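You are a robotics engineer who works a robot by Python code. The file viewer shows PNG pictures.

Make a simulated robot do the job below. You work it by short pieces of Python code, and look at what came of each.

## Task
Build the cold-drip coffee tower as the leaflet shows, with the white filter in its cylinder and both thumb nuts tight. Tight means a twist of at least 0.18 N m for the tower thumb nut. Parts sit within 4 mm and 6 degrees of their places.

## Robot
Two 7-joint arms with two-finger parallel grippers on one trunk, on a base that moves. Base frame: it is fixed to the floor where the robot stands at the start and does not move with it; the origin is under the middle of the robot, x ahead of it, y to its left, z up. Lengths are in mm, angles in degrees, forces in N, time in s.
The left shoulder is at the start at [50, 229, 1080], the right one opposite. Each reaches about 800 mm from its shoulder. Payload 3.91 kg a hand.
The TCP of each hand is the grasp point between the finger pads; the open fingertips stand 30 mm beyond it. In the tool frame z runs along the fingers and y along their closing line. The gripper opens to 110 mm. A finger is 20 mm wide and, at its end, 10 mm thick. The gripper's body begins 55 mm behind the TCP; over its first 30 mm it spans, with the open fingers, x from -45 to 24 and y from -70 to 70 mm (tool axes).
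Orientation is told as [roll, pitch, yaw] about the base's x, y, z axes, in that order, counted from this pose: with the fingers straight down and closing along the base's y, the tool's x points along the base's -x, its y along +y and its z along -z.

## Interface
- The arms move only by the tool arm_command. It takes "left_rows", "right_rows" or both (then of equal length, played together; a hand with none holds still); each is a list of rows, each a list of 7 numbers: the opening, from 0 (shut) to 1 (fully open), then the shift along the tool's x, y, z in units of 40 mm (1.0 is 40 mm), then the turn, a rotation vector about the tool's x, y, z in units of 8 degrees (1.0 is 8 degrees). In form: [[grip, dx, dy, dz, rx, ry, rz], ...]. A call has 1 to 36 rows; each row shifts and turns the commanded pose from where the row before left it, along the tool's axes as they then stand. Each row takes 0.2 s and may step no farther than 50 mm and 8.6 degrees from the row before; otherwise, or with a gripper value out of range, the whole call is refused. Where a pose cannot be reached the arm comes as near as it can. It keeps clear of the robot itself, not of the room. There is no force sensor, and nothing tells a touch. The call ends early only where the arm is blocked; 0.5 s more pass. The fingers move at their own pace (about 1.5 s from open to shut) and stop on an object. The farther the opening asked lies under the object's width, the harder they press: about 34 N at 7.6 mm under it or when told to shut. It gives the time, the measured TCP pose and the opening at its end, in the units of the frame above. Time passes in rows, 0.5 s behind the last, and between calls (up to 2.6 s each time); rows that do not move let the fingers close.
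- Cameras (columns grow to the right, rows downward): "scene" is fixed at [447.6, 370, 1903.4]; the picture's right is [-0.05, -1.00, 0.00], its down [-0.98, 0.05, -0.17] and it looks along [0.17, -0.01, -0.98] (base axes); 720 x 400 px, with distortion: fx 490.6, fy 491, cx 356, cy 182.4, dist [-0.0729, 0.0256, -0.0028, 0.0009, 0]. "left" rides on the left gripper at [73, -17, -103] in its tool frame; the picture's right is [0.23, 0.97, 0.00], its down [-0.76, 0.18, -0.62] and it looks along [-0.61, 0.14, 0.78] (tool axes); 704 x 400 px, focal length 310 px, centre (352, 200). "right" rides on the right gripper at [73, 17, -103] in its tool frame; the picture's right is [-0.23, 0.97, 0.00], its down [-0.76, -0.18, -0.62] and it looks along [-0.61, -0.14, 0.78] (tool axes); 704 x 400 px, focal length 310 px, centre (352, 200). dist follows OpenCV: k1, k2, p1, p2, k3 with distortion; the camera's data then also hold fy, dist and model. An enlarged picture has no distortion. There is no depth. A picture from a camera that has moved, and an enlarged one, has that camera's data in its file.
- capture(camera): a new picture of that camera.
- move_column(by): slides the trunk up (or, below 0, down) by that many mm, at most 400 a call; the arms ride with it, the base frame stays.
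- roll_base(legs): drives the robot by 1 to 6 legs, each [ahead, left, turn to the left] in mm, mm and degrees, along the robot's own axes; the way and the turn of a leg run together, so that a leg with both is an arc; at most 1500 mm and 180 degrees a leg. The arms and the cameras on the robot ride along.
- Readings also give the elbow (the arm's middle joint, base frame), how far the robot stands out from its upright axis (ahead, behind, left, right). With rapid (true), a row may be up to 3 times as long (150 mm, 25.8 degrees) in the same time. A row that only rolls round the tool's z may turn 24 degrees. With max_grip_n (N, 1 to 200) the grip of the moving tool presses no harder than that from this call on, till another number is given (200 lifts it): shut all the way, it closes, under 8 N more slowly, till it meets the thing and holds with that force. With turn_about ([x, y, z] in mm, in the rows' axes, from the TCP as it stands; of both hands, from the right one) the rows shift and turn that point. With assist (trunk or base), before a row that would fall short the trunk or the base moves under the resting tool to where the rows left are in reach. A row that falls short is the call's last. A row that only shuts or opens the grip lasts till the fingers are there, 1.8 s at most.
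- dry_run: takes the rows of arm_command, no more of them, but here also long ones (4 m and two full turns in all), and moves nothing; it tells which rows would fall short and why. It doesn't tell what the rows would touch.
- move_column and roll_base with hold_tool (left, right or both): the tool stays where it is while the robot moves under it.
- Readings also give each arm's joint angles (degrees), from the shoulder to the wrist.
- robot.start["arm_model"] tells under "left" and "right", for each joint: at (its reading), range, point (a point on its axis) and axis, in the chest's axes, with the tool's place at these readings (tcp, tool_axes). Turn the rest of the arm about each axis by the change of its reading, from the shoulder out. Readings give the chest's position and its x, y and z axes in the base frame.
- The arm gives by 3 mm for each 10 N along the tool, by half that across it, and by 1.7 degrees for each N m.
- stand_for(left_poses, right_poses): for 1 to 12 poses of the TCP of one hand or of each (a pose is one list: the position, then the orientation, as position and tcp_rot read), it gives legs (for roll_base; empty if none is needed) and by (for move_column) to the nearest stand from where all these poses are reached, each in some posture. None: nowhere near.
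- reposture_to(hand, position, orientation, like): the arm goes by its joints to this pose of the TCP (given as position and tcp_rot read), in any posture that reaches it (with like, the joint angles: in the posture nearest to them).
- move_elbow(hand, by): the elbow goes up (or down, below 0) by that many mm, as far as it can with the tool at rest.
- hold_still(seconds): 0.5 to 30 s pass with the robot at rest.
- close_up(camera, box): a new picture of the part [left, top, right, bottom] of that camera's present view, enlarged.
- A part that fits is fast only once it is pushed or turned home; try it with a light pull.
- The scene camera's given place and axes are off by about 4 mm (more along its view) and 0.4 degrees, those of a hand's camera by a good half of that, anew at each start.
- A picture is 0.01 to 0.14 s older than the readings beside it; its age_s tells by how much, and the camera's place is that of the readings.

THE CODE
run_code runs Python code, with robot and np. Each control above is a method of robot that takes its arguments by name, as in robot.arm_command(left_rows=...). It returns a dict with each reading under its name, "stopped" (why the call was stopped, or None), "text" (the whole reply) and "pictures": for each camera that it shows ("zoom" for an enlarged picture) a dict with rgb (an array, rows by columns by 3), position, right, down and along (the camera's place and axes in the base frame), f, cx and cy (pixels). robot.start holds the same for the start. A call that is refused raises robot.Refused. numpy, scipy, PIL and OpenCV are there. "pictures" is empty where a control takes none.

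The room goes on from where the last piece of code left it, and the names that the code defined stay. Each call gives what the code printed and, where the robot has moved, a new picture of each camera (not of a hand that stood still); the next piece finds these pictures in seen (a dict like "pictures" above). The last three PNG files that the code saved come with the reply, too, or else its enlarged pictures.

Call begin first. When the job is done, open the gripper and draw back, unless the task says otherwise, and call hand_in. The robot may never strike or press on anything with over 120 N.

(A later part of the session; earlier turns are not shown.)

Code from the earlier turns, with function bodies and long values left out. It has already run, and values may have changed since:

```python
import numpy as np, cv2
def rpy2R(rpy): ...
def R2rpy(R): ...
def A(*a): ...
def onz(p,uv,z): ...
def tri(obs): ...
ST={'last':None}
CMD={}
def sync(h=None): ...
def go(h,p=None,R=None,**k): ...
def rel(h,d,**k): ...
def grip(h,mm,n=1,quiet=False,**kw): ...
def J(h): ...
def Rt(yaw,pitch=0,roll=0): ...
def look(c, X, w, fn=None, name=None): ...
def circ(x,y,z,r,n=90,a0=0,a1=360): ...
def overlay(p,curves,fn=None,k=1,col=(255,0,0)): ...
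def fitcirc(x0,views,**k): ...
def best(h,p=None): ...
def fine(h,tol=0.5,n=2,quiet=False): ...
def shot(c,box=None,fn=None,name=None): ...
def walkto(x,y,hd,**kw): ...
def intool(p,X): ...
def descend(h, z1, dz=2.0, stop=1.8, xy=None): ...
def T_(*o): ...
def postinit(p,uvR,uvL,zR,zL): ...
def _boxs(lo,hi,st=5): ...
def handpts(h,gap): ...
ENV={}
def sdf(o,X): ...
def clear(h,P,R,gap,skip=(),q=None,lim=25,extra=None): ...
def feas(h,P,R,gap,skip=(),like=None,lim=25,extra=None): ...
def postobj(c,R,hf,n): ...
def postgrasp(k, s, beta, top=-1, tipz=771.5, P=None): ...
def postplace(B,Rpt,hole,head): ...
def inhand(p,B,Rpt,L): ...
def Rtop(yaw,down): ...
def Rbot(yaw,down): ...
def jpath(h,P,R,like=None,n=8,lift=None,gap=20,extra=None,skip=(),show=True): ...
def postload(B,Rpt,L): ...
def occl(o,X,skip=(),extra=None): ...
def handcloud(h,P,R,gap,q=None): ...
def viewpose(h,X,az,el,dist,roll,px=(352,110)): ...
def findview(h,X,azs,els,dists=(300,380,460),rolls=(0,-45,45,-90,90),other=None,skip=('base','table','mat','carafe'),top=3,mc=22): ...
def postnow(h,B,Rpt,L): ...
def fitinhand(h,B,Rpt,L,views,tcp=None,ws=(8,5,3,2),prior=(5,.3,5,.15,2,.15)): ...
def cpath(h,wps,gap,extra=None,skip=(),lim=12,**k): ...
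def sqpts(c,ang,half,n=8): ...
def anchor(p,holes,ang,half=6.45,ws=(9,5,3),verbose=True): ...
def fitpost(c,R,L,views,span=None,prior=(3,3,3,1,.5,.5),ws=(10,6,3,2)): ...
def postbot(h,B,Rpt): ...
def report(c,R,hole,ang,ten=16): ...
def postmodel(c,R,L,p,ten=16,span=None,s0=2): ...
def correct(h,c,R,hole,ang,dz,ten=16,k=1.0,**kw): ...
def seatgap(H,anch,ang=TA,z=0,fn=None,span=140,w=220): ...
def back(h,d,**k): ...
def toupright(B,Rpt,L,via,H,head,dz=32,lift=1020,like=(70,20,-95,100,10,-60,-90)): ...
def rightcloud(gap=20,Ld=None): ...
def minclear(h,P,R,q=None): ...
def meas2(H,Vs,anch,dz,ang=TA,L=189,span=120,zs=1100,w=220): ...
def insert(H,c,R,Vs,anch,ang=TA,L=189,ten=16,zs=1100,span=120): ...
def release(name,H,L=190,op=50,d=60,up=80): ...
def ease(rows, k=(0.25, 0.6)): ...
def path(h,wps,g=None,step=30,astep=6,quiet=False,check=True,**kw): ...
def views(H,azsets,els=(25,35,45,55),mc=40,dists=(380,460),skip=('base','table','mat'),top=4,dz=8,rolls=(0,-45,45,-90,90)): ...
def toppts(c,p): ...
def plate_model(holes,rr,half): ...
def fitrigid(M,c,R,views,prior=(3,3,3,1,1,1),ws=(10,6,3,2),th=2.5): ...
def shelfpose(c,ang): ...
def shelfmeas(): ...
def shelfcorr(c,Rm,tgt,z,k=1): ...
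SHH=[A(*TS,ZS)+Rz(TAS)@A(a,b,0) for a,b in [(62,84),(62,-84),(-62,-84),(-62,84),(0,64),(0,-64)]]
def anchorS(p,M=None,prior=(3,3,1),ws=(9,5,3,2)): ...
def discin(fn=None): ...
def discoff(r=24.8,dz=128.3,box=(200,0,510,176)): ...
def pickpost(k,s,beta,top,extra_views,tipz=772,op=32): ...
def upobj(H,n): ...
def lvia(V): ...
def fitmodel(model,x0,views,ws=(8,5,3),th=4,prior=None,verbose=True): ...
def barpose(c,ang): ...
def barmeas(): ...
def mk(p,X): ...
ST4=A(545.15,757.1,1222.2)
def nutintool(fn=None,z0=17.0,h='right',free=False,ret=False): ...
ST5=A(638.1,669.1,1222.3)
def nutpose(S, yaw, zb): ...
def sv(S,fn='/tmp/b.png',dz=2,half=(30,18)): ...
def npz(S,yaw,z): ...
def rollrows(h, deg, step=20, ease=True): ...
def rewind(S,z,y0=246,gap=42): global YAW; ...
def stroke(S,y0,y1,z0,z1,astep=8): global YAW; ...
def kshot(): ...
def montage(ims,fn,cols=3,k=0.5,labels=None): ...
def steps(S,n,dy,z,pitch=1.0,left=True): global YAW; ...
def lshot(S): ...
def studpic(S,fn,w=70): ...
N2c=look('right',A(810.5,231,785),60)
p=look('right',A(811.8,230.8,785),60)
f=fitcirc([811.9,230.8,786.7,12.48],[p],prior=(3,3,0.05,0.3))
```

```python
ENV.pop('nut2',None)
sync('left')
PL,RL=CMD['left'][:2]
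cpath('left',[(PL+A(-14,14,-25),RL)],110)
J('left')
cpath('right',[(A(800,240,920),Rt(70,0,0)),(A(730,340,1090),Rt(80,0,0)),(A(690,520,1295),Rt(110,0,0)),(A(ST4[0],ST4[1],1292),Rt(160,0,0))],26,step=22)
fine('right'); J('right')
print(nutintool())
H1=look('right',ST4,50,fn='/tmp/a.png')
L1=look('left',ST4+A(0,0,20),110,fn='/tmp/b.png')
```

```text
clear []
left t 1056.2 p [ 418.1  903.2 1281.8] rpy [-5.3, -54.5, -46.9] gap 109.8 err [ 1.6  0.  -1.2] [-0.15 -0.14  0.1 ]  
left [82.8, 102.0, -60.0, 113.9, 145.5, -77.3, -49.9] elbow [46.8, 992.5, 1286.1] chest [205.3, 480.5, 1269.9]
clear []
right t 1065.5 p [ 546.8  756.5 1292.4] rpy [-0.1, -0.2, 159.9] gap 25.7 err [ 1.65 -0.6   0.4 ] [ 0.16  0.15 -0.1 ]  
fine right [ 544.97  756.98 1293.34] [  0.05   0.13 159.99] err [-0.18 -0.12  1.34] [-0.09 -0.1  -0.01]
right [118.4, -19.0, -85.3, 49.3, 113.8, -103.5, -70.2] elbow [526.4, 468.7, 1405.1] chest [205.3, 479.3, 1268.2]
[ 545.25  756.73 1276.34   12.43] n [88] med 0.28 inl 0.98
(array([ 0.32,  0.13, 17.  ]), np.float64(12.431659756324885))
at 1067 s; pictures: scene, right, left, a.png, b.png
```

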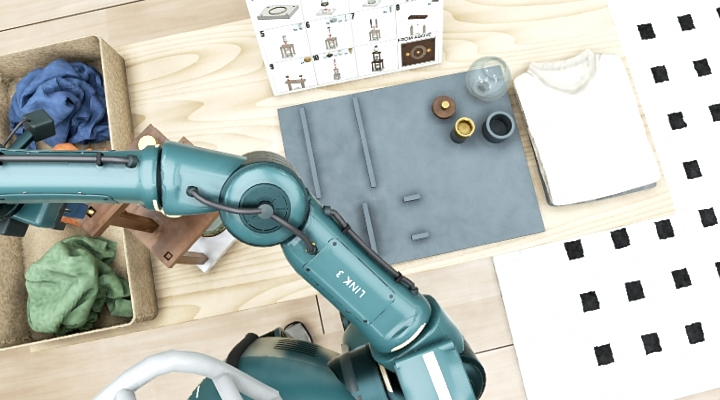

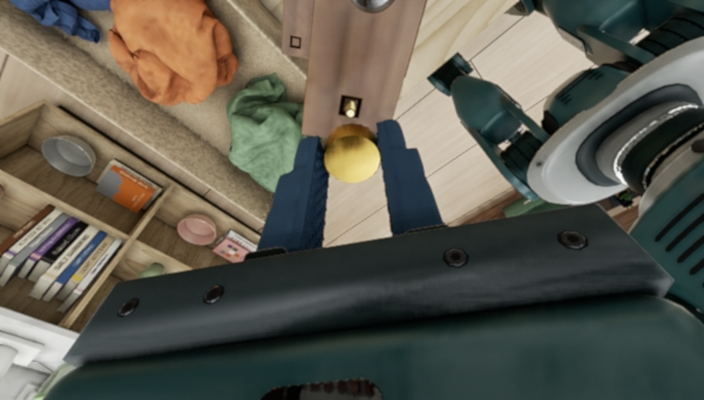

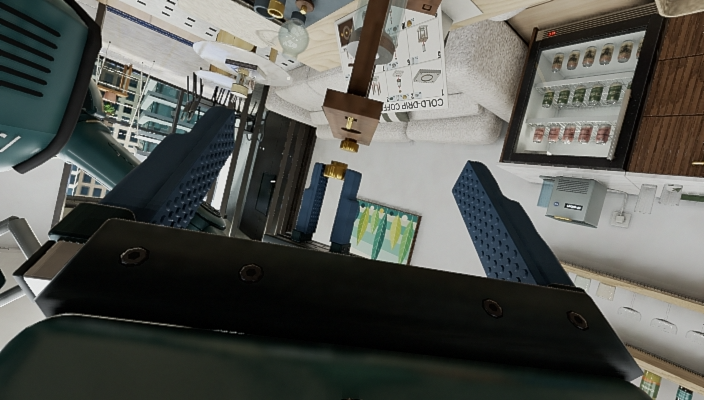

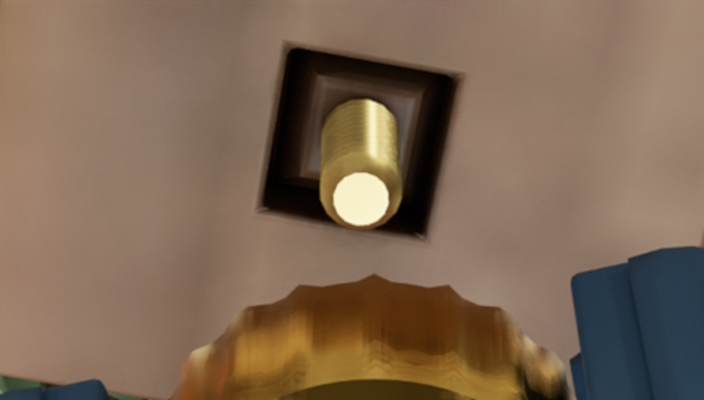

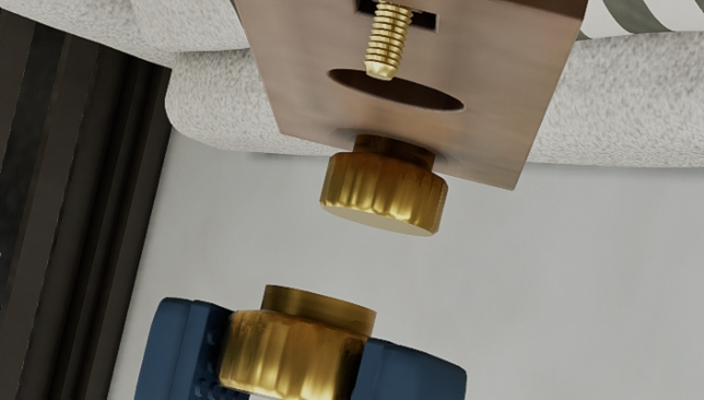

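```python
print(onz(H1,(361,198.5),1222.3))
path('right',[(A(ST4[0],ST4[1],1290),Rt(205,0,0)),(A(ST4[0],ST4[1],1288),Rt(250,0,0))],astep=8)
fine('right'); J('right')
H2=look('right',ST4,50,fn='/tmp/a.png')
```

```text
[ 545.12  757.48 1222.3 ]
right t 1070.4 p [ 546.6  756.1 1288.3] rpy [0.1, 0.0, -109.9] gap 25.7 err [ 1.45 -1.    0.3 ] [-0.03 -0.09  0.1 ]  
fine right [ 544.87  757.56 1287.22] [  -0.27   -0.12 -109.74] err [-0.28  0.46 -0.78] [-0.02  0.29  0.26]
right [114.1, -19.2, -79.0, 50.0, 106.6, -106.3, -158.9] elbow [532.5, 470.8, 1388.4] chest [205.6, 479.7, 1267.4]
at 1072 s; pictures: scene, right, a.png
```

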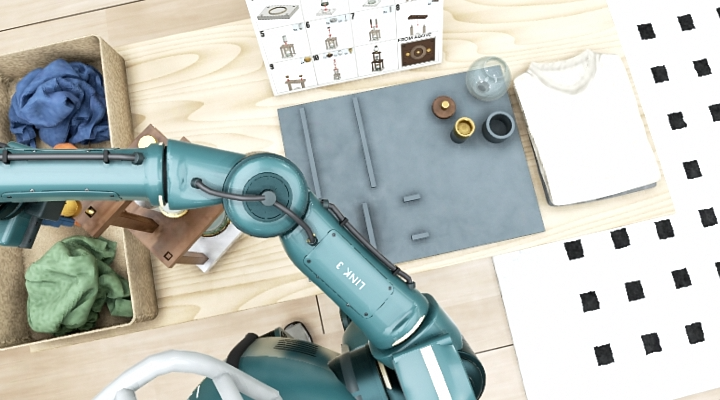

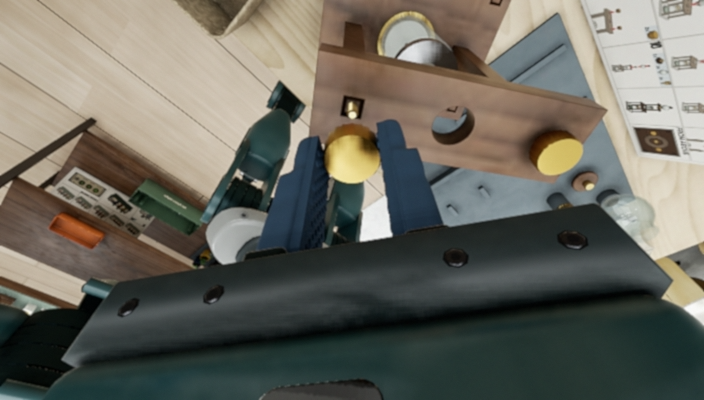

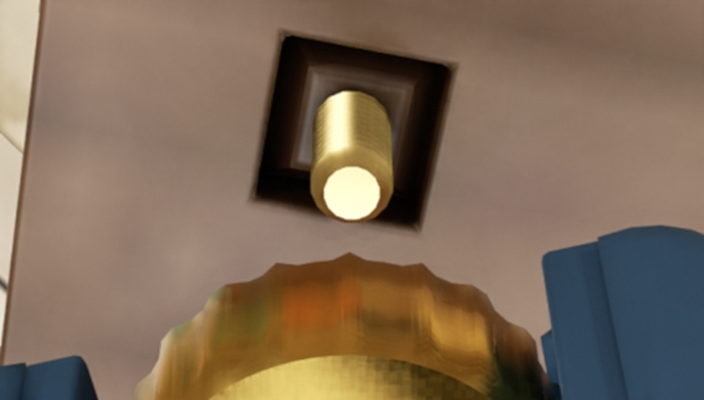

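```python
print(onz(H2,(351.5,193),1222.3), tri([(H1,(361,198.5)),(H2,(351.5,193))]))
S4=A(545.2,757.35,0)
NO=A(0,0.1,0)
path('right',[npz(S4,250,1275),npz(S4,250,1262)],step=8)
fine('right')
L=sv(ST4,'/tmp/b.png')
```

```text
[ 545.62  758.26 1222.3 ] (array([ 545.05,  757.77, 1221.21]), [0.31, 0.31])
right t 1073.4 p [ 545.2  757.1 1262.2] rpy [-0.1, 0.0, -109.9] gap 25.7 err [ 0.09 -0.28  0.2 ] [0.03 0.09 0.1 ]  
fine right [ 546.39  757.9  1260.83] [  -0.16   -0.06 -109.86] err [ 1.28  0.51 -1.17] [-0.    0.17  0.14]
at 1075 s; pictures: scene, right, b.png
```

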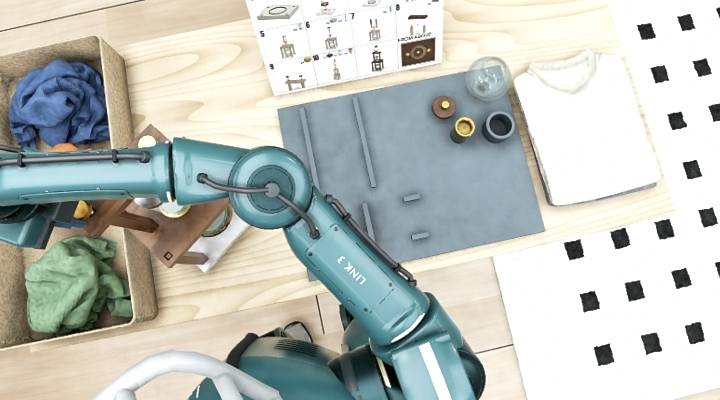

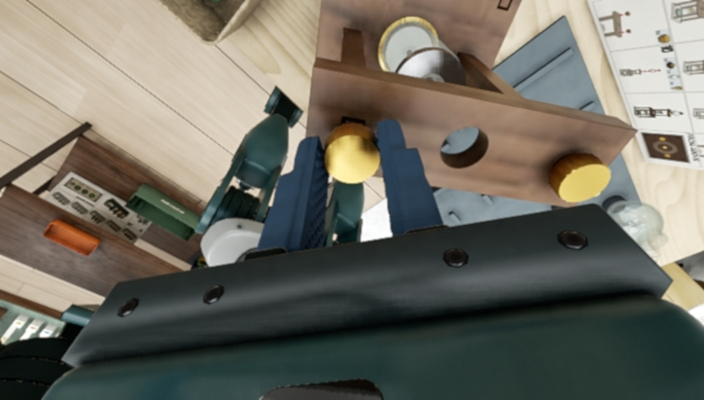

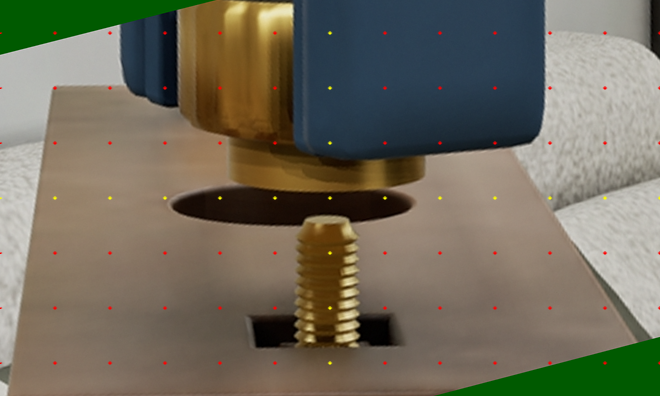

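```python
lag=descend('right',1253,dz=1.5,stop=2.0)
L=sv(ST4,'/tmp/a.png')
if lag<2.0:
    lag=descend('right',1247,dz=1.0,stop=2.0)
    L=sv(ST4,'/tmp/b.png')
print(lag,CMD['right'][0]); print(nutintool())
```

```text
z 1260.5 err [ 0.   -0.13 -0.27] fk [ 0.66 -0.75 -0.46] [-0.03  0.21  0.19] 25.7 
z 1259.0 err [ 0.93  0.55 -0.9 ] fk [-0.07 -0.38 -0.98] [-0.07  0.16  0.19] 25.7 
z 1257.5 err [ 0.84  1.04 -1.42] fk [ 0.29 -0.35 -1.3 ] [-0.03  0.16  0.24] 25.7 
z 1256.0 err [ 0.69  0.15 -1.4 ] fk [ 0.88 -0.59 -1.39] [-0.02  0.17  0.11] 25.7 
z 1254.5 err [ 1.13  0.85 -1.16] fk [ 0.29 -0.35 -0.78] [0.04 0.19 0.17] 25.7 
z 1253.0 err [ 0.68  0.66 -0.66] fk [ 0.76 -0.53 -0.97] [0.   0.2  0.15] 25.7 
z 1252.0 err [ 0.14 -0.19 -1.75] fk [ 0.66 -1.06 -1.81] [0.02 0.1  0.18] 25.7 
z 1251.0 err [-0.14 -0.13 -0.76] fk [ 0.46 -0.77 -0.69] [-0.01  0.03  0.19] 25.7 
z 1250.0 err [0.15 0.36 0.64] fk [ 0.41 -1.12  0.93] [0.1  0.05 0.17] 25.7 
z 1249.0 err [-0.02 -0.08  2.56] fk [-0.36 -0.98  1.73] [0.13 0.01 0.2 ] 25.7 
2.5559089885214235 [ 545.11  757.38 1249.  ]
[ 545.29  757.56 1234.56   12.43] n [90] med 0.23 inl 0.91
(array([ 0.27,  0.12, 17.  ]), np.float64(12.434287620316455))
at 1080 s; pictures: scene, right, a.png, b.png
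```

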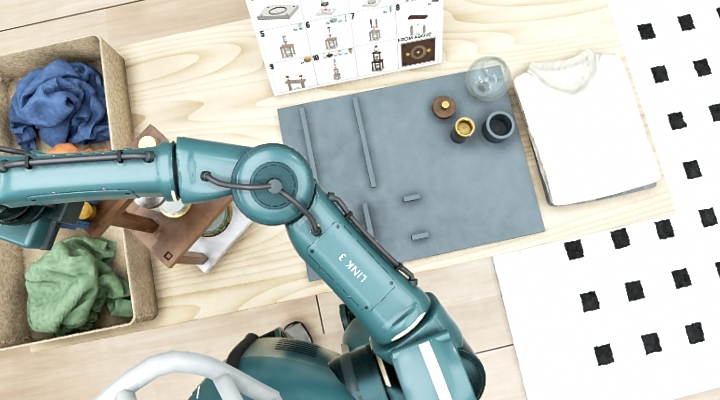

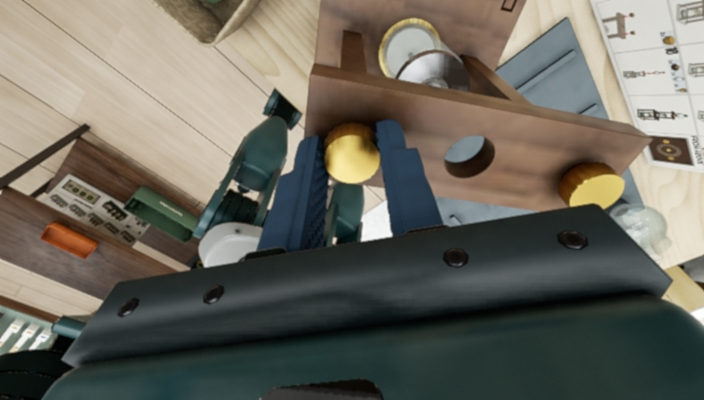

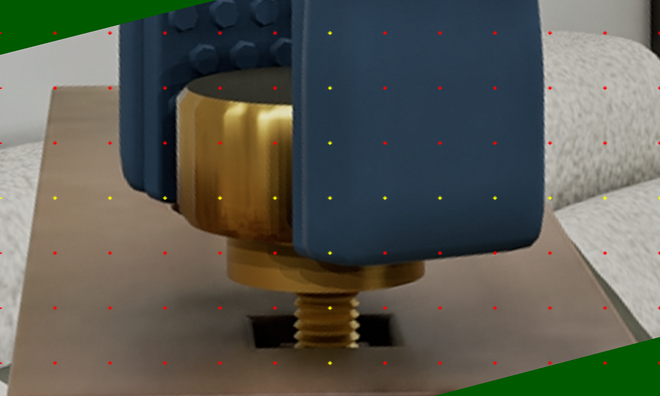

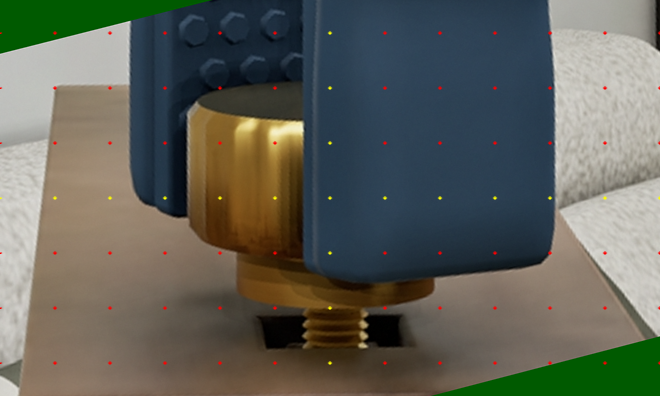

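```python
YAW=250
S4=A(545.3,757.5,0)
stroke(S4,250,-66,1248.6,1247.4,astep=7)
L=sv(ST4,'/tmp/b.png')
print(nutintool('/tmp/a.png')); J('right')
```

```text
right t 1091.0 p [ 544.3  757.1 1249.6] rpy [0.4, 0.1, -65.7] gap 25.7 err [-0.91 -0.36  2.2 ] [ 0.25 -0.32  0.3 ]  
[ 543.52  757.87 1232.53   12.41] n [90] med 0.22 inl 0.97
(array([ 0.24,  0.12, 17.  ]), np.float64(12.4097804306455))
right [126.6, -18.1, -106.6, 56.8, 134.1, -88.1, 152.1] elbow [512.0, 458.0, 1433.6] chest [205.5, 479.7, 1266.6]
at 1091 s; pictures: scene, right, b.png, a.png
```

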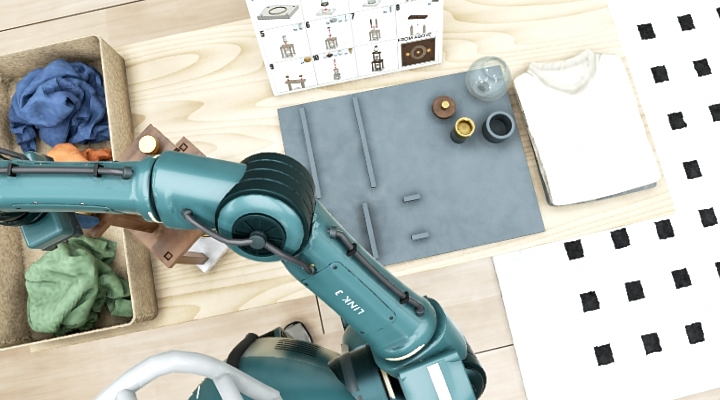

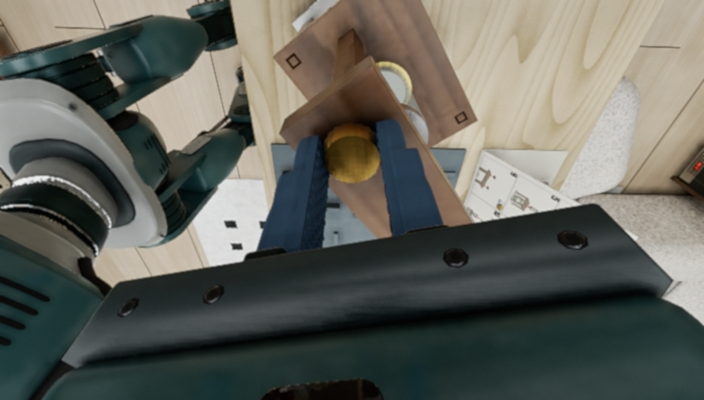

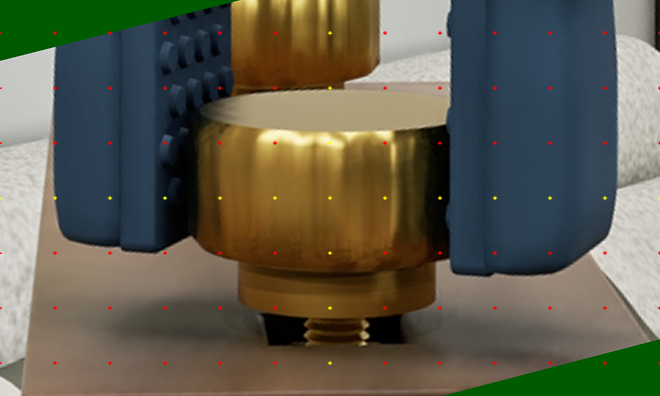

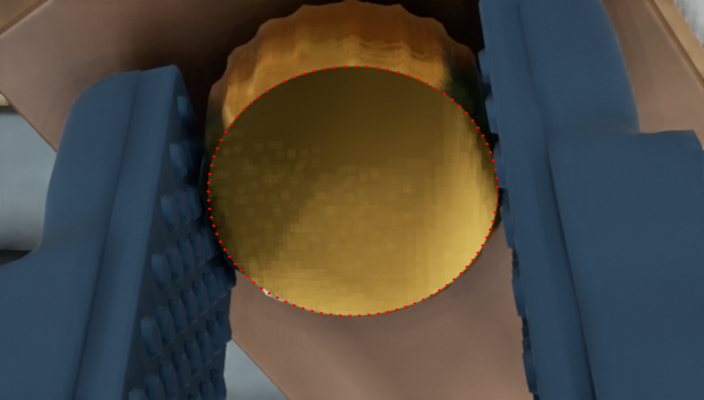

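```python
NO=A(0,0,0)
S4=A(545.5,757.7,0)
def cycle(S,z,y0,y1,fn):
    rewind(S,z,y0=y0)
    print('free',best('right')[0], nutintool(free=True))
    grip('right',0,n=4,max_grip_n=12)
    stroke(S,y0,y1,z-1.4,z-2.3)
    sv(S,fn)
cycle(S4,1248.0,250,-66,'/tmp/a.png')
cycle(S4,1247.0,250,-66,'/tmp/b.png')
```

```text
right t 1096.3 p [ 545.8  758.4 1248.3] rpy [0.0, -0.1, -109.7] gap 41.9 err [0.3 0.7 0.3] [-0.09  0.03  0.3 ]  
[ 545.39  758.43 1233.13   12.48] n [90] med 0.14 inl 0.98
free [ 545.58  758.78 1248.46] (array([-0.36, -0.05, 15.33]), np.float64(12.48060346926202))
right t 1098.2 p [ 545.7  758.5 1248.3] rpy [0.0, -0.1, -109.7] gap 26.2 err [0.2 0.8 0.3] [-0.09  0.03  0.3 ]  
right t 1107.6 p [ 546.5  757.8 1246.4] rpy [-0.1, 0.1, -65.6] gap 26.3 err [1.  0.1 0.7] [0.05 0.13 0.4 ]  
right t 1113.9 p [ 545.2  757.4 1246.5] rpy [0.0, 0.1, -109.5] gap 42.4 err [-0.3 -0.3 -0.5] [ 0.09 -0.03  0.5 ]  
[ 545.53  757.76 1230.82   12.48] n [88] med 0.13 inl 0.99
free [ 545.55  757.49 1246.58] (array([ 0.23, -0.11, 15.76]), np.float64(12.480573227617993))
right t 1116.1 p [ 545.1  757.5 1246.7] rpy [0.0, 0.1, -109.4] gap 26.4 err [-0.4 -0.2 -0.3] [ 0.09 -0.03  0.6 ]  
right t 1125.5 p [ 545.3  757.7 1246.8] rpy [0.1, 0.0, -65.4] gap 26.4 err [-0.2  0.   2.1] [ 0.04 -0.09  0.6 ]
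at 1125 s; pictures: scene, right, a.png, b.png
```

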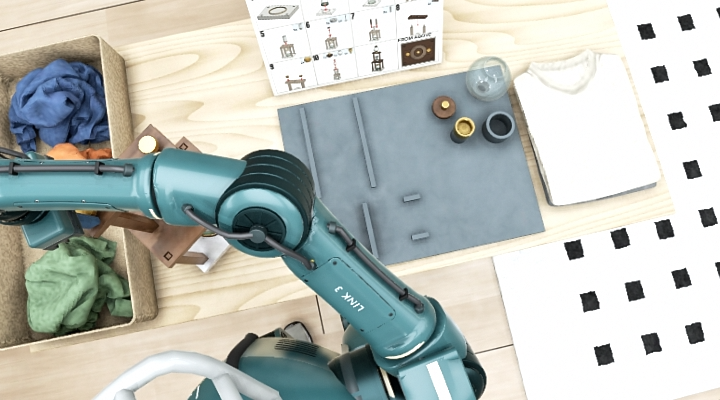

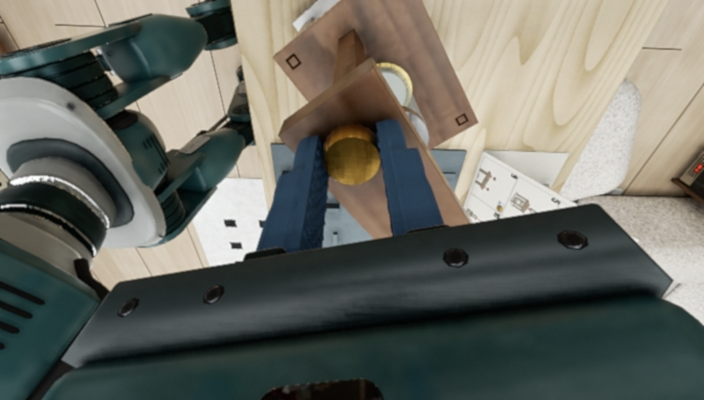

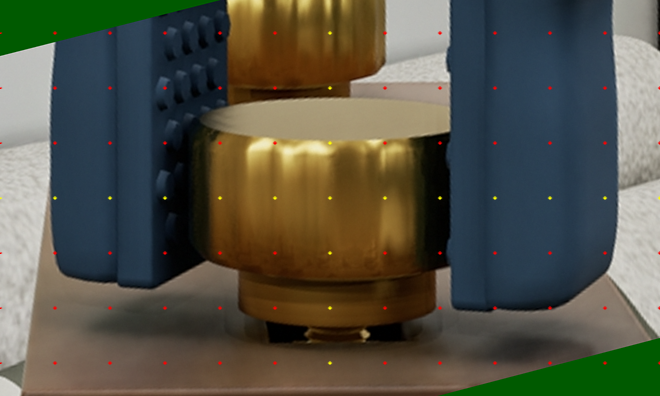

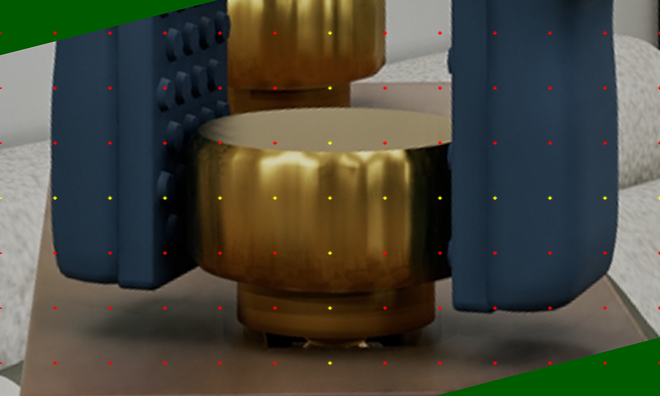

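```python
cycle(S4,1246.6,250,-66,'/tmp/a.png')
rewind(S4,1246.5,y0=250)
L=sv(ST4,'/tmp/b.png')
```

```text
right t 1131.7 p [ 546.2  757.2 1248.2] rpy [0.2, 0.2, -109.4] gap 42.1 err [ 0.7 -0.5  1.6] [ 0.12 -0.26  0.6 ]  
[ 546.34  758.09 1230.32   12.48] n [89] med 0.23 inl 0.99
free [ 545.94  757.65 1247.67] (array([ 0.47,  0.15, 17.35]), np.float64(12.479970492175713))
right t 1133.9 p [ 546.3  757.2 1248.2] rpy [0.2, 0.1, -109.3] gap 26.2 err [ 0.8 -0.5  1.6] [ 0.03 -0.22  0.7 ]  
right t 1143.3 p [ 545.2  756.8 1246.9] rpy [-0.1, 0.1, -65.4] gap 26.1 err [-0.3 -0.9  2.6] [0.05 0.13 0.6 ]  
right t 1149.8 p [ 544.8  758.2 1250. ] rpy [0.0, 0.0, -109.4] gap 41.8 err [-0.7  0.5  3.5] [0.  0.  0.6]
at 1150 s; pictures: scene, right, a.png, b.png
```

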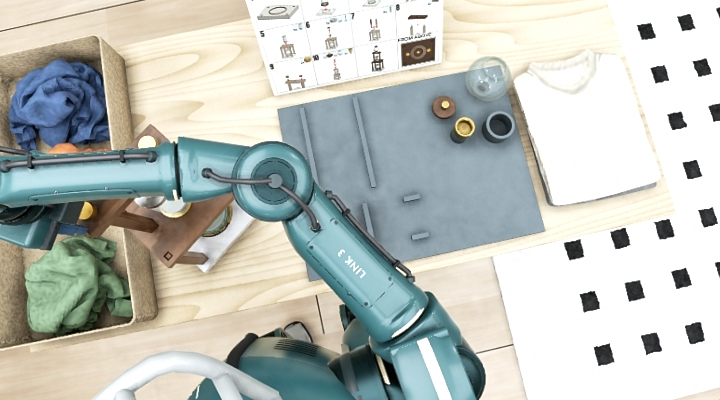

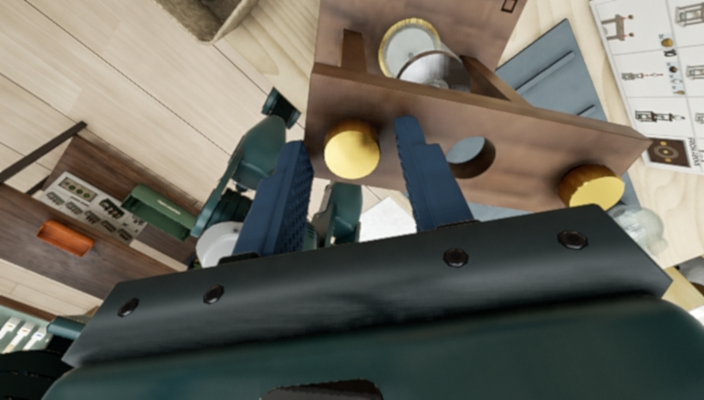

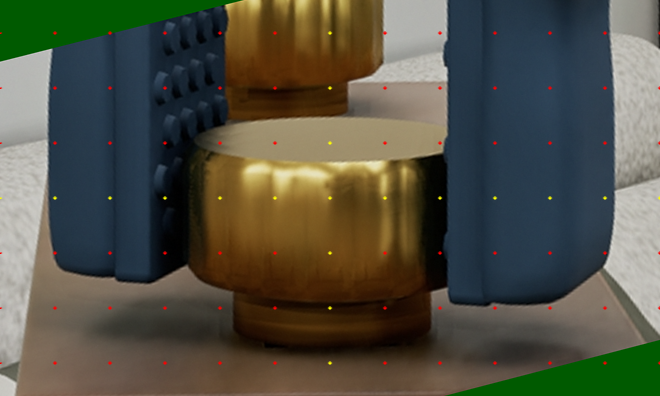

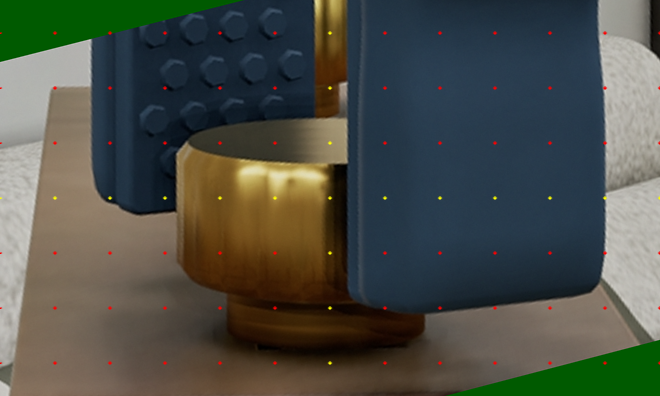

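```python
print(ENV['UL'],ENV['cylT'],ENV['knobT'])
ENV['nutL']=('cyl',ST4[0],ST4[1],1212,1231,14)
uu=A(np.cos(np.radians(136.53)),np.sin(np.radians(136.53)),0)
def lpost(down,z,back=0):
    R=Rt(-43.47,-(90-down),0)
    P=A(SHH[4][0],SHH[4][1],z)-R[:,2]*(13+back)
    return P,R
print(R2rpy(CMD['left'][1]))
for down in (10,20,30):
    for b in (0,70):
        P,R=lpost(down,1155,b)
        print(down,b,np.round(R[:,0],2)); feas('left',P,R,46,skip=('UL',))
```

```text
('box', array([ 544.85,  757.63, 1094.2 ]), array([[ 0.  ,  0.69, -0.73],
       [ 0.  ,  0.73,  0.69],
       [ 1.  ,  0.  ,  0.  ]]), array([100.,  10.,  10.])) ('cyl', np.float64(592.0), np.float64(714.2), 994.2, 1117, 29.5) ('cyl', np.float64(591.8), np.float64(714.0), 1100, 1130, 7)
[ -5.3 -54.3 -47. ]
10 0 [-0.13  0.12 -0.98]
left [ 535.56  766.44 1157.26] q [ 41.  84. -56. 130. 160. -15. -86.] e 0.1 [(23.6, 'barT', 'finger')]
10 70 [-0.13  0.12 -0.98]
left [ 485.53  813.86 1169.41] q [ 112.  101. -124.  131.  160.  -30.  -86.] e 0.1 []
20 0 [-0.25  0.24 -0.94]
left [ 535.99  766.03 1159.45] q [ 67.  84. -75. 131. 123. -20. -44.] e 0.0 [(17.6, 'barT', 'finger')]
20 70 [-0.25  0.24 -0.94]
left [ 488.25  811.29 1183.39] q [ 73.  99. -79. 132. 147. -30. -65.] e 0.0 [(24.2, 'barT', 'finger')]
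30 0 [-0.36  0.34 -0.87]
left [ 536.68  765.38 1161.5 ] q [ 71.  81. -72. 132. 105. -33. -21.] e 0.0 [(10.8, 'barT', 'finger')]
30 70 [-0.36  0.34 -0.87]
left [ 492.69  807.08 1196.5 ] q [ 73.  95. -69. 133. 126. -39. -38.] e 0.0 [(16.4, 'barT', 'finger')]
at 1150 s; pictures: none, as the robot has not moved
```

```python
cpath('left',[lpost(27,1165,130),lpost(20,1148,70)],110,step=20)
grip('left',56)
fine('left'); J('left')
p=shot('left')
c=A(SHH[4][0],SHH[4][1],1148)
def boxedges(c,R,h):
    E=[]
    for ax in range(3):
        o=[i for i in range(3) if i!=ax]
        for s1 in (-1,1):
            for s2 in (-1,1):
                t=np.linspace(-1,1,40); L=np.zeros((40,3)); L[:,ax]=t*h[ax]; L[:,o[0]]=s1*h[o[0]]; L[:,o[1]]=s2*h[o[1]]
                E.append(c+L@R.T)
    return E
q=look('left',c,120)
overlay(q,boxedges(A(SHH[4][0],SHH[4][1],1094.2),ENV['UL'][2],A(100,10,10)),fn='/tmp/a.png')
```

```text
clear []
left t 1152.3 p [ 490.8  812.5 1175.1] rpy [-0.4, -69.9, -43.3] gap 109.8 err [ 2.55  1.21 -1.29] [-0.03  0.17 -0.21]  
left t 1153.5 p [ 490.8  812.7 1175. ] rpy [-0.3, -69.9, -43.3] gap 56.6 err [ 2.55  1.41 -1.39] [-0.01  0.14 -0.11]  
fine left [ 488.37  811.29 1178.42] [ -0.12 -69.99 -43.32] err [0.12 0.01 2.03] [-0.02  0.04  0.04]
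left [74.7, 98.2, -81.4, 132.4, 146.5, -29.2, -65.6] elbow [67.7, 1000.2, 1278.5] chest [205.2, 479.0, 1267.8]
at 1155 s; pictures: scene, left, a.png
```

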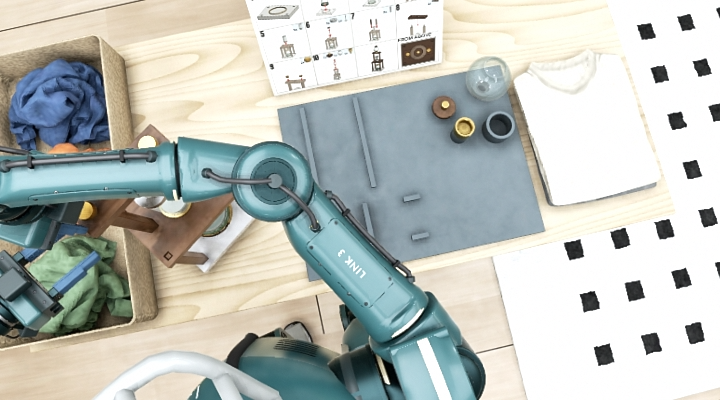

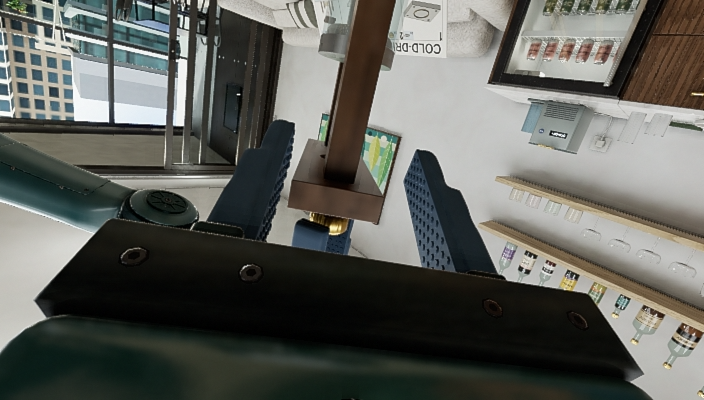

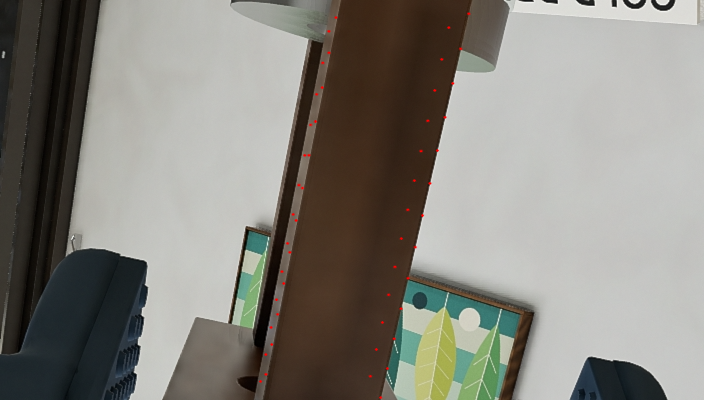

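```python
path('left',[lpost(20,1148,30),lpost(20,1148,0)],step=10)
fine('left')
q=look('left',c,120)
overlay(q,boxedges(A(SHH[4][0],SHH[4][1],1094.2),ENV['UL'][2],A(100,10,10)),fn='/tmp/a.png')
print(intool(q,c))
```

```text
left t 1156.9 p [ 537.2  766.  1153.8] rpy [-0.3, -70.0, -43.3] gap 56.6 err [ 1.21 -0.03  1.35] [-0.07  0.07 -0.11]  
fine left [ 537.04  766.08 1152.6 ] [ -0.12 -69.96 -43.4 ] err [1.05 0.04 0.15] [ 0.    0.06 -0.05]
[ 0.39 -0.74 12.37]
at 1158 s; pictures: scene, left, a.png
```

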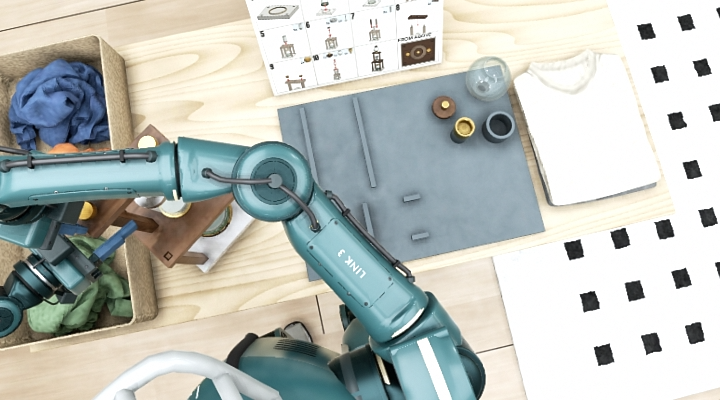

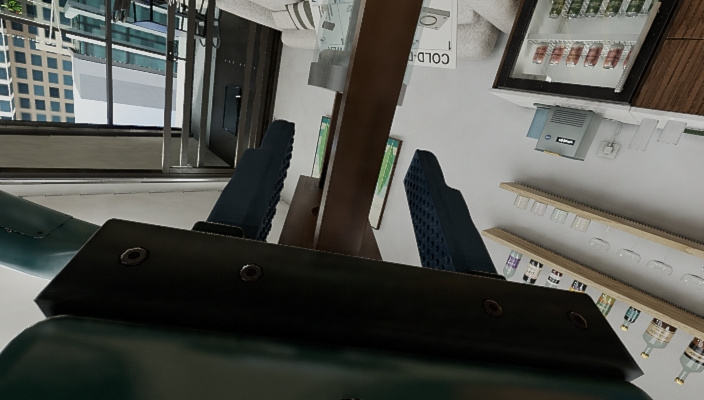

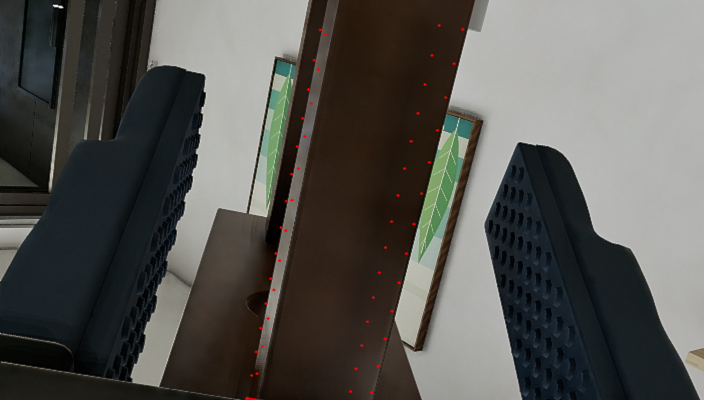

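```python
grip('left',26); grip('left',0,n=3,max_grip_n=34)
sync('right')
print(nutintool(free=True))
YAW=250
go('right',A(S4[0],S4[1],1246.3),Rt(YAW,0,0)); fine('right')
print(nutintool(free=True))
```

```text
left t 1159.2 p [ 537.2  765.4 1152.3] rpy [0.0, -69.9, -43.5] gap 26.4 err [ 1.21 -0.63 -0.15] [ 0.07  0.07 -0.03]  
left t 1160.2 p [ 537.1  765.3 1152.4] rpy [-0.1, -69.9, -43.5] gap 19.2 err [ 1.11 -0.73 -0.05] [ 0.04  0.1  -0.12]  
[ 544.8   757.52 1230.85   12.48] n [26] med 1.16 inl 0.46
(array([-0.86, -0.01, 18.3 ]), np.float64(12.479209319512757))
right t 1160.9 p [ 544.8  756.8 1246.3] rpy [0.0, 0.0, -109.5] gap 41.8 err [-0.7 -0.9  0. ] [0.  0.  0.5]  
fine right [ 545.12  757.04 1247.33] [  -0.05   -0.07 -110.08] err [-0.38 -0.66  1.03] [-0.05  0.07 -0.08]
[ 545.95  758.18 1230.76   12.48] n [89] med 0.2 inl 0.98
(array([ 1.38,  0.41, 16.58]), np.float64(12.480545811883585))
at 1162 s; pictures: scene, left, 2203_zoom.png, 2212_zoom.png
```

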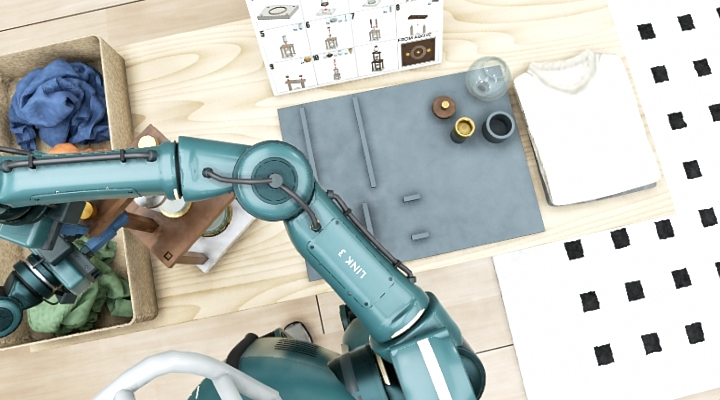

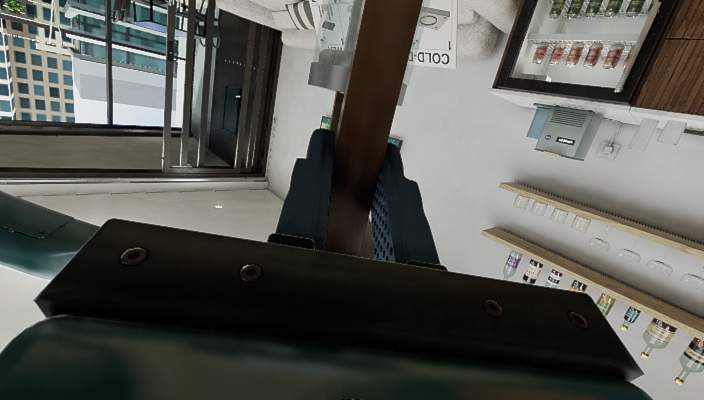

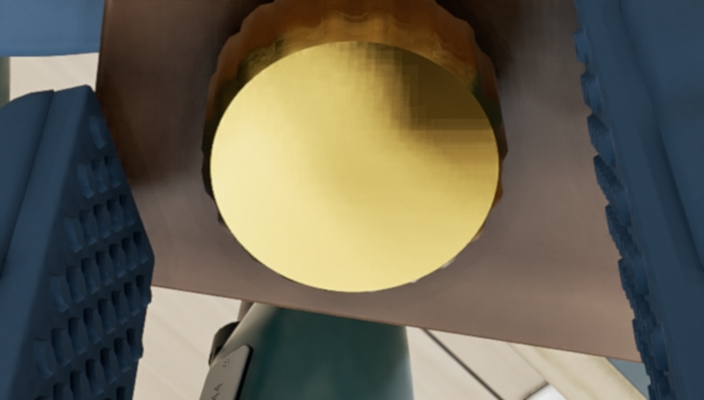

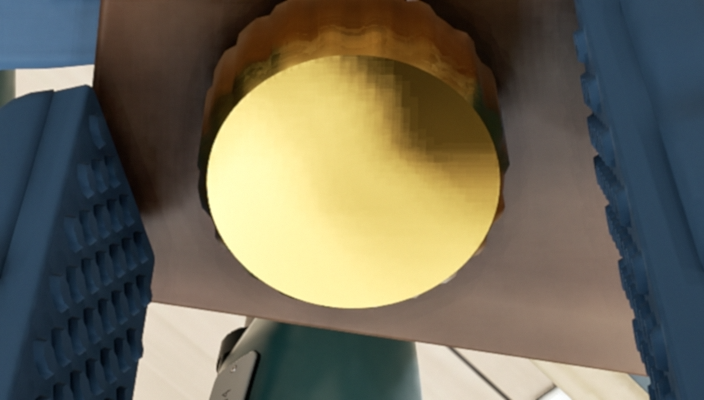

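```python
S4=A(546.1,758.5,0)
go('right',A(S4[0],S4[1],1246.0),Rt(YAW,0,0))
print(nutintool(free=True))
grip('right',0,n=4,max_grip_n=12)
def steps(S,n,dy,z,pitch=1.0):
    global YAW
    ks=[kshot()]; lab=[YAW]
    for i in range(n):
        z-=pitch*dy/360
        P,R=npz(S,YAW-dy,z); path('right',[(P,R)],astep=5,quiet=True); YAW-=dy
        r=ST['last']; e=(r['right_tcp_rot'][2]-YAW+180)%360-180
        Rl=rpy2R(r['left_tcp_rot']) if True else None
        hl=np.degrees(np.arctan2(Rl[1,1],Rl[0,1]))
        print(f"yaw {YAW:.1f} lag {e:.2f} gap {r['right_finger_gap']} p {np.round(r['right_position'],1)} | L {np.round(r['left_position'],1)} {hl:.2f} gap {r['left_finger_gap']}")
        ks.append(kshot()); lab.append(YAW)
    montage(ks,'/tmp/k.png',labels=lab)
    return z
stroke(S4,250,140,1245.6,1245.3)
zc=steps(S4,8,11,1245.3)
```

```text
right t 1162.8 p [ 546.3  757.6 1246.5] rpy [-0.1, 0.0, -110.0] gap 41.8 err [ 0.2 -0.9  0.5] [ 0.03  0.09 -0.  ]  
[ 546.12  758.45 1229.98   12.48] n [86] med 0.24 inl 1.0
(array([ 0.16, -0.15, 16.63]), np.float64(12.48018392359956))
right t 1165.0 p [ 545.6  757.  1245.4] rpy [0.3, 0.5, -110.1] gap 26.2 err [-0.5 -1.5 -0.6] [ 0.37 -0.45 -0.1 ]  
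right t 1168.7 p [ 546.3  757.6 1245.5] rpy [-0.3, 0.2, 139.7] gap 26.2 err [ 0.2 -0.9  0.2] [ 0.1  -0.35 -0.3 ]  
yaw 129.0 lag 0.00 gap 26.2 p [ 546.   757.3 1245.5] | L [ 537.1  765.4 1152.4] 46.40 gap 19.2
yaw 118.0 lag 0.00 gap 26.2 p [ 545.8  757.3 1245.4] | L [ 537.   765.4 1152.4] 46.41 gap 19.2
yaw 107.0 lag 0.00 gap 26.2 p [ 546.2  757.5 1245.4] | L [ 537.3  765.6 1152.4] 46.42 gap 19.2
yaw 96.0 lag -0.30 gap 26.2 p [ 545.7  757.3 1244.8] | L [ 537.1  765.7 1152.4] 46.51 gap 19.2
yaw 85.0 lag 0.10 gap 26.2 p [ 545.3  757.6 1244.8] | L [ 536.9  765.8 1152.4] 46.42 gap 19.2
yaw 74.0 lag -0.20 gap 26.2 p [ 545.8  757.1 1244.8] | L [ 537.3  765.5 1152.4] 46.42 gap 19.2
yaw 63.0 lag 0.10 gap 26.2 p [ 545.3  757.2 1244.8] | L [ 537.1  765.5 1152.4] 46.41 gap 19.2
yaw 52.0 lag -0.10 gap 26.2 p [ 545.6  757.4 1244.8] | L [ 537.3  765.6 1152.4] 46.31 gap 19.2
at 1177 s; pictures: scene, right, k.png
```

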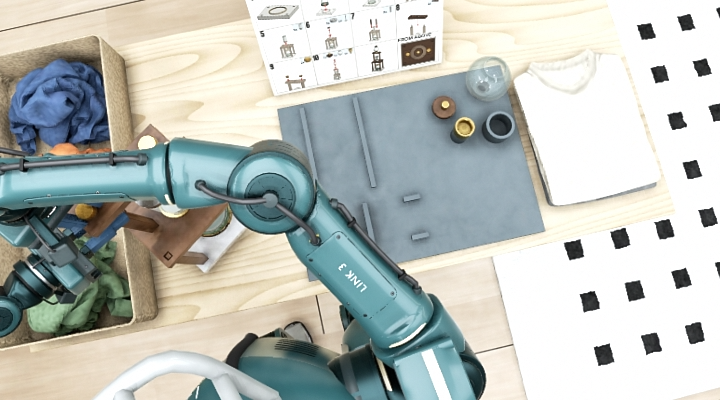

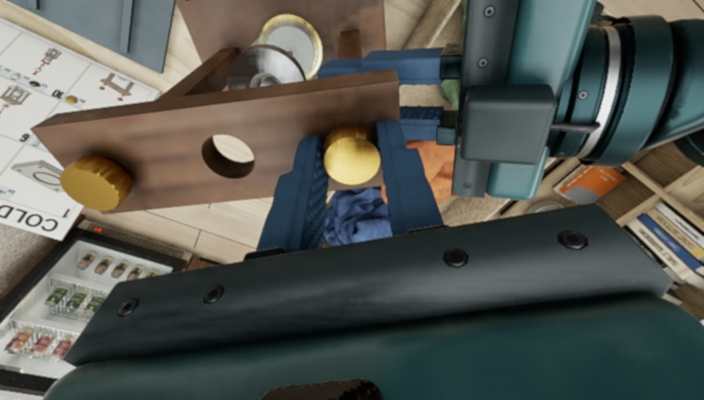

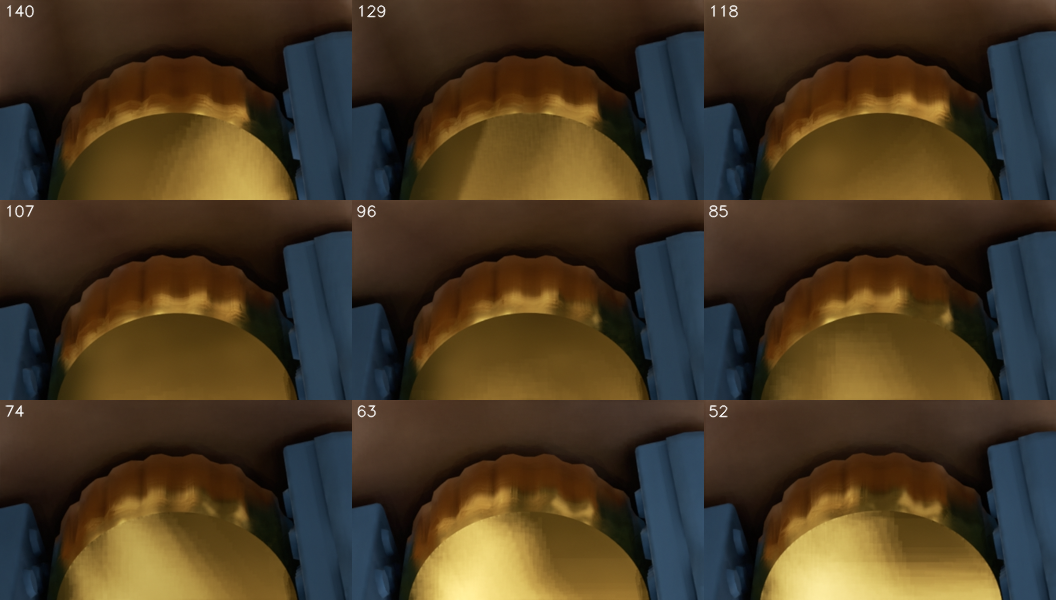

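```python
zc=steps(S4,5,7,zc)
```

```text
yaw 45.0 lag -0.10 gap 26.2 p [ 545.4  757.2 1244.8] | L [ 537.2  765.4 1152.4] 46.40 gap 19.2
yaw 38.0 lag 0.00 gap 26.3 p [ 545.4  757.3 1244.8] | L [ 537.1  765.3 1152.4] 46.39 gap 19.2
yaw 31.0 lag -0.10 gap 26.6 p [ 545.5  757.4 1244.7] | L [ 537.1  765.4 1152.4] 46.39 gap 19.2
yaw 24.0 lag -0.30 gap 26.2 p [ 545.9  757.5 1245. ] | L [ 537.3  765.5 1152.4] 46.40 gap 19.2
yaw 17.0 lag 0.00 gap 26.5 p [ 545.8  757.6 1245. ] | L [ 537.2  765.5 1152.4] 46.49 gap 19.2
at 1181 s; pictures: scene, right, k.png
```

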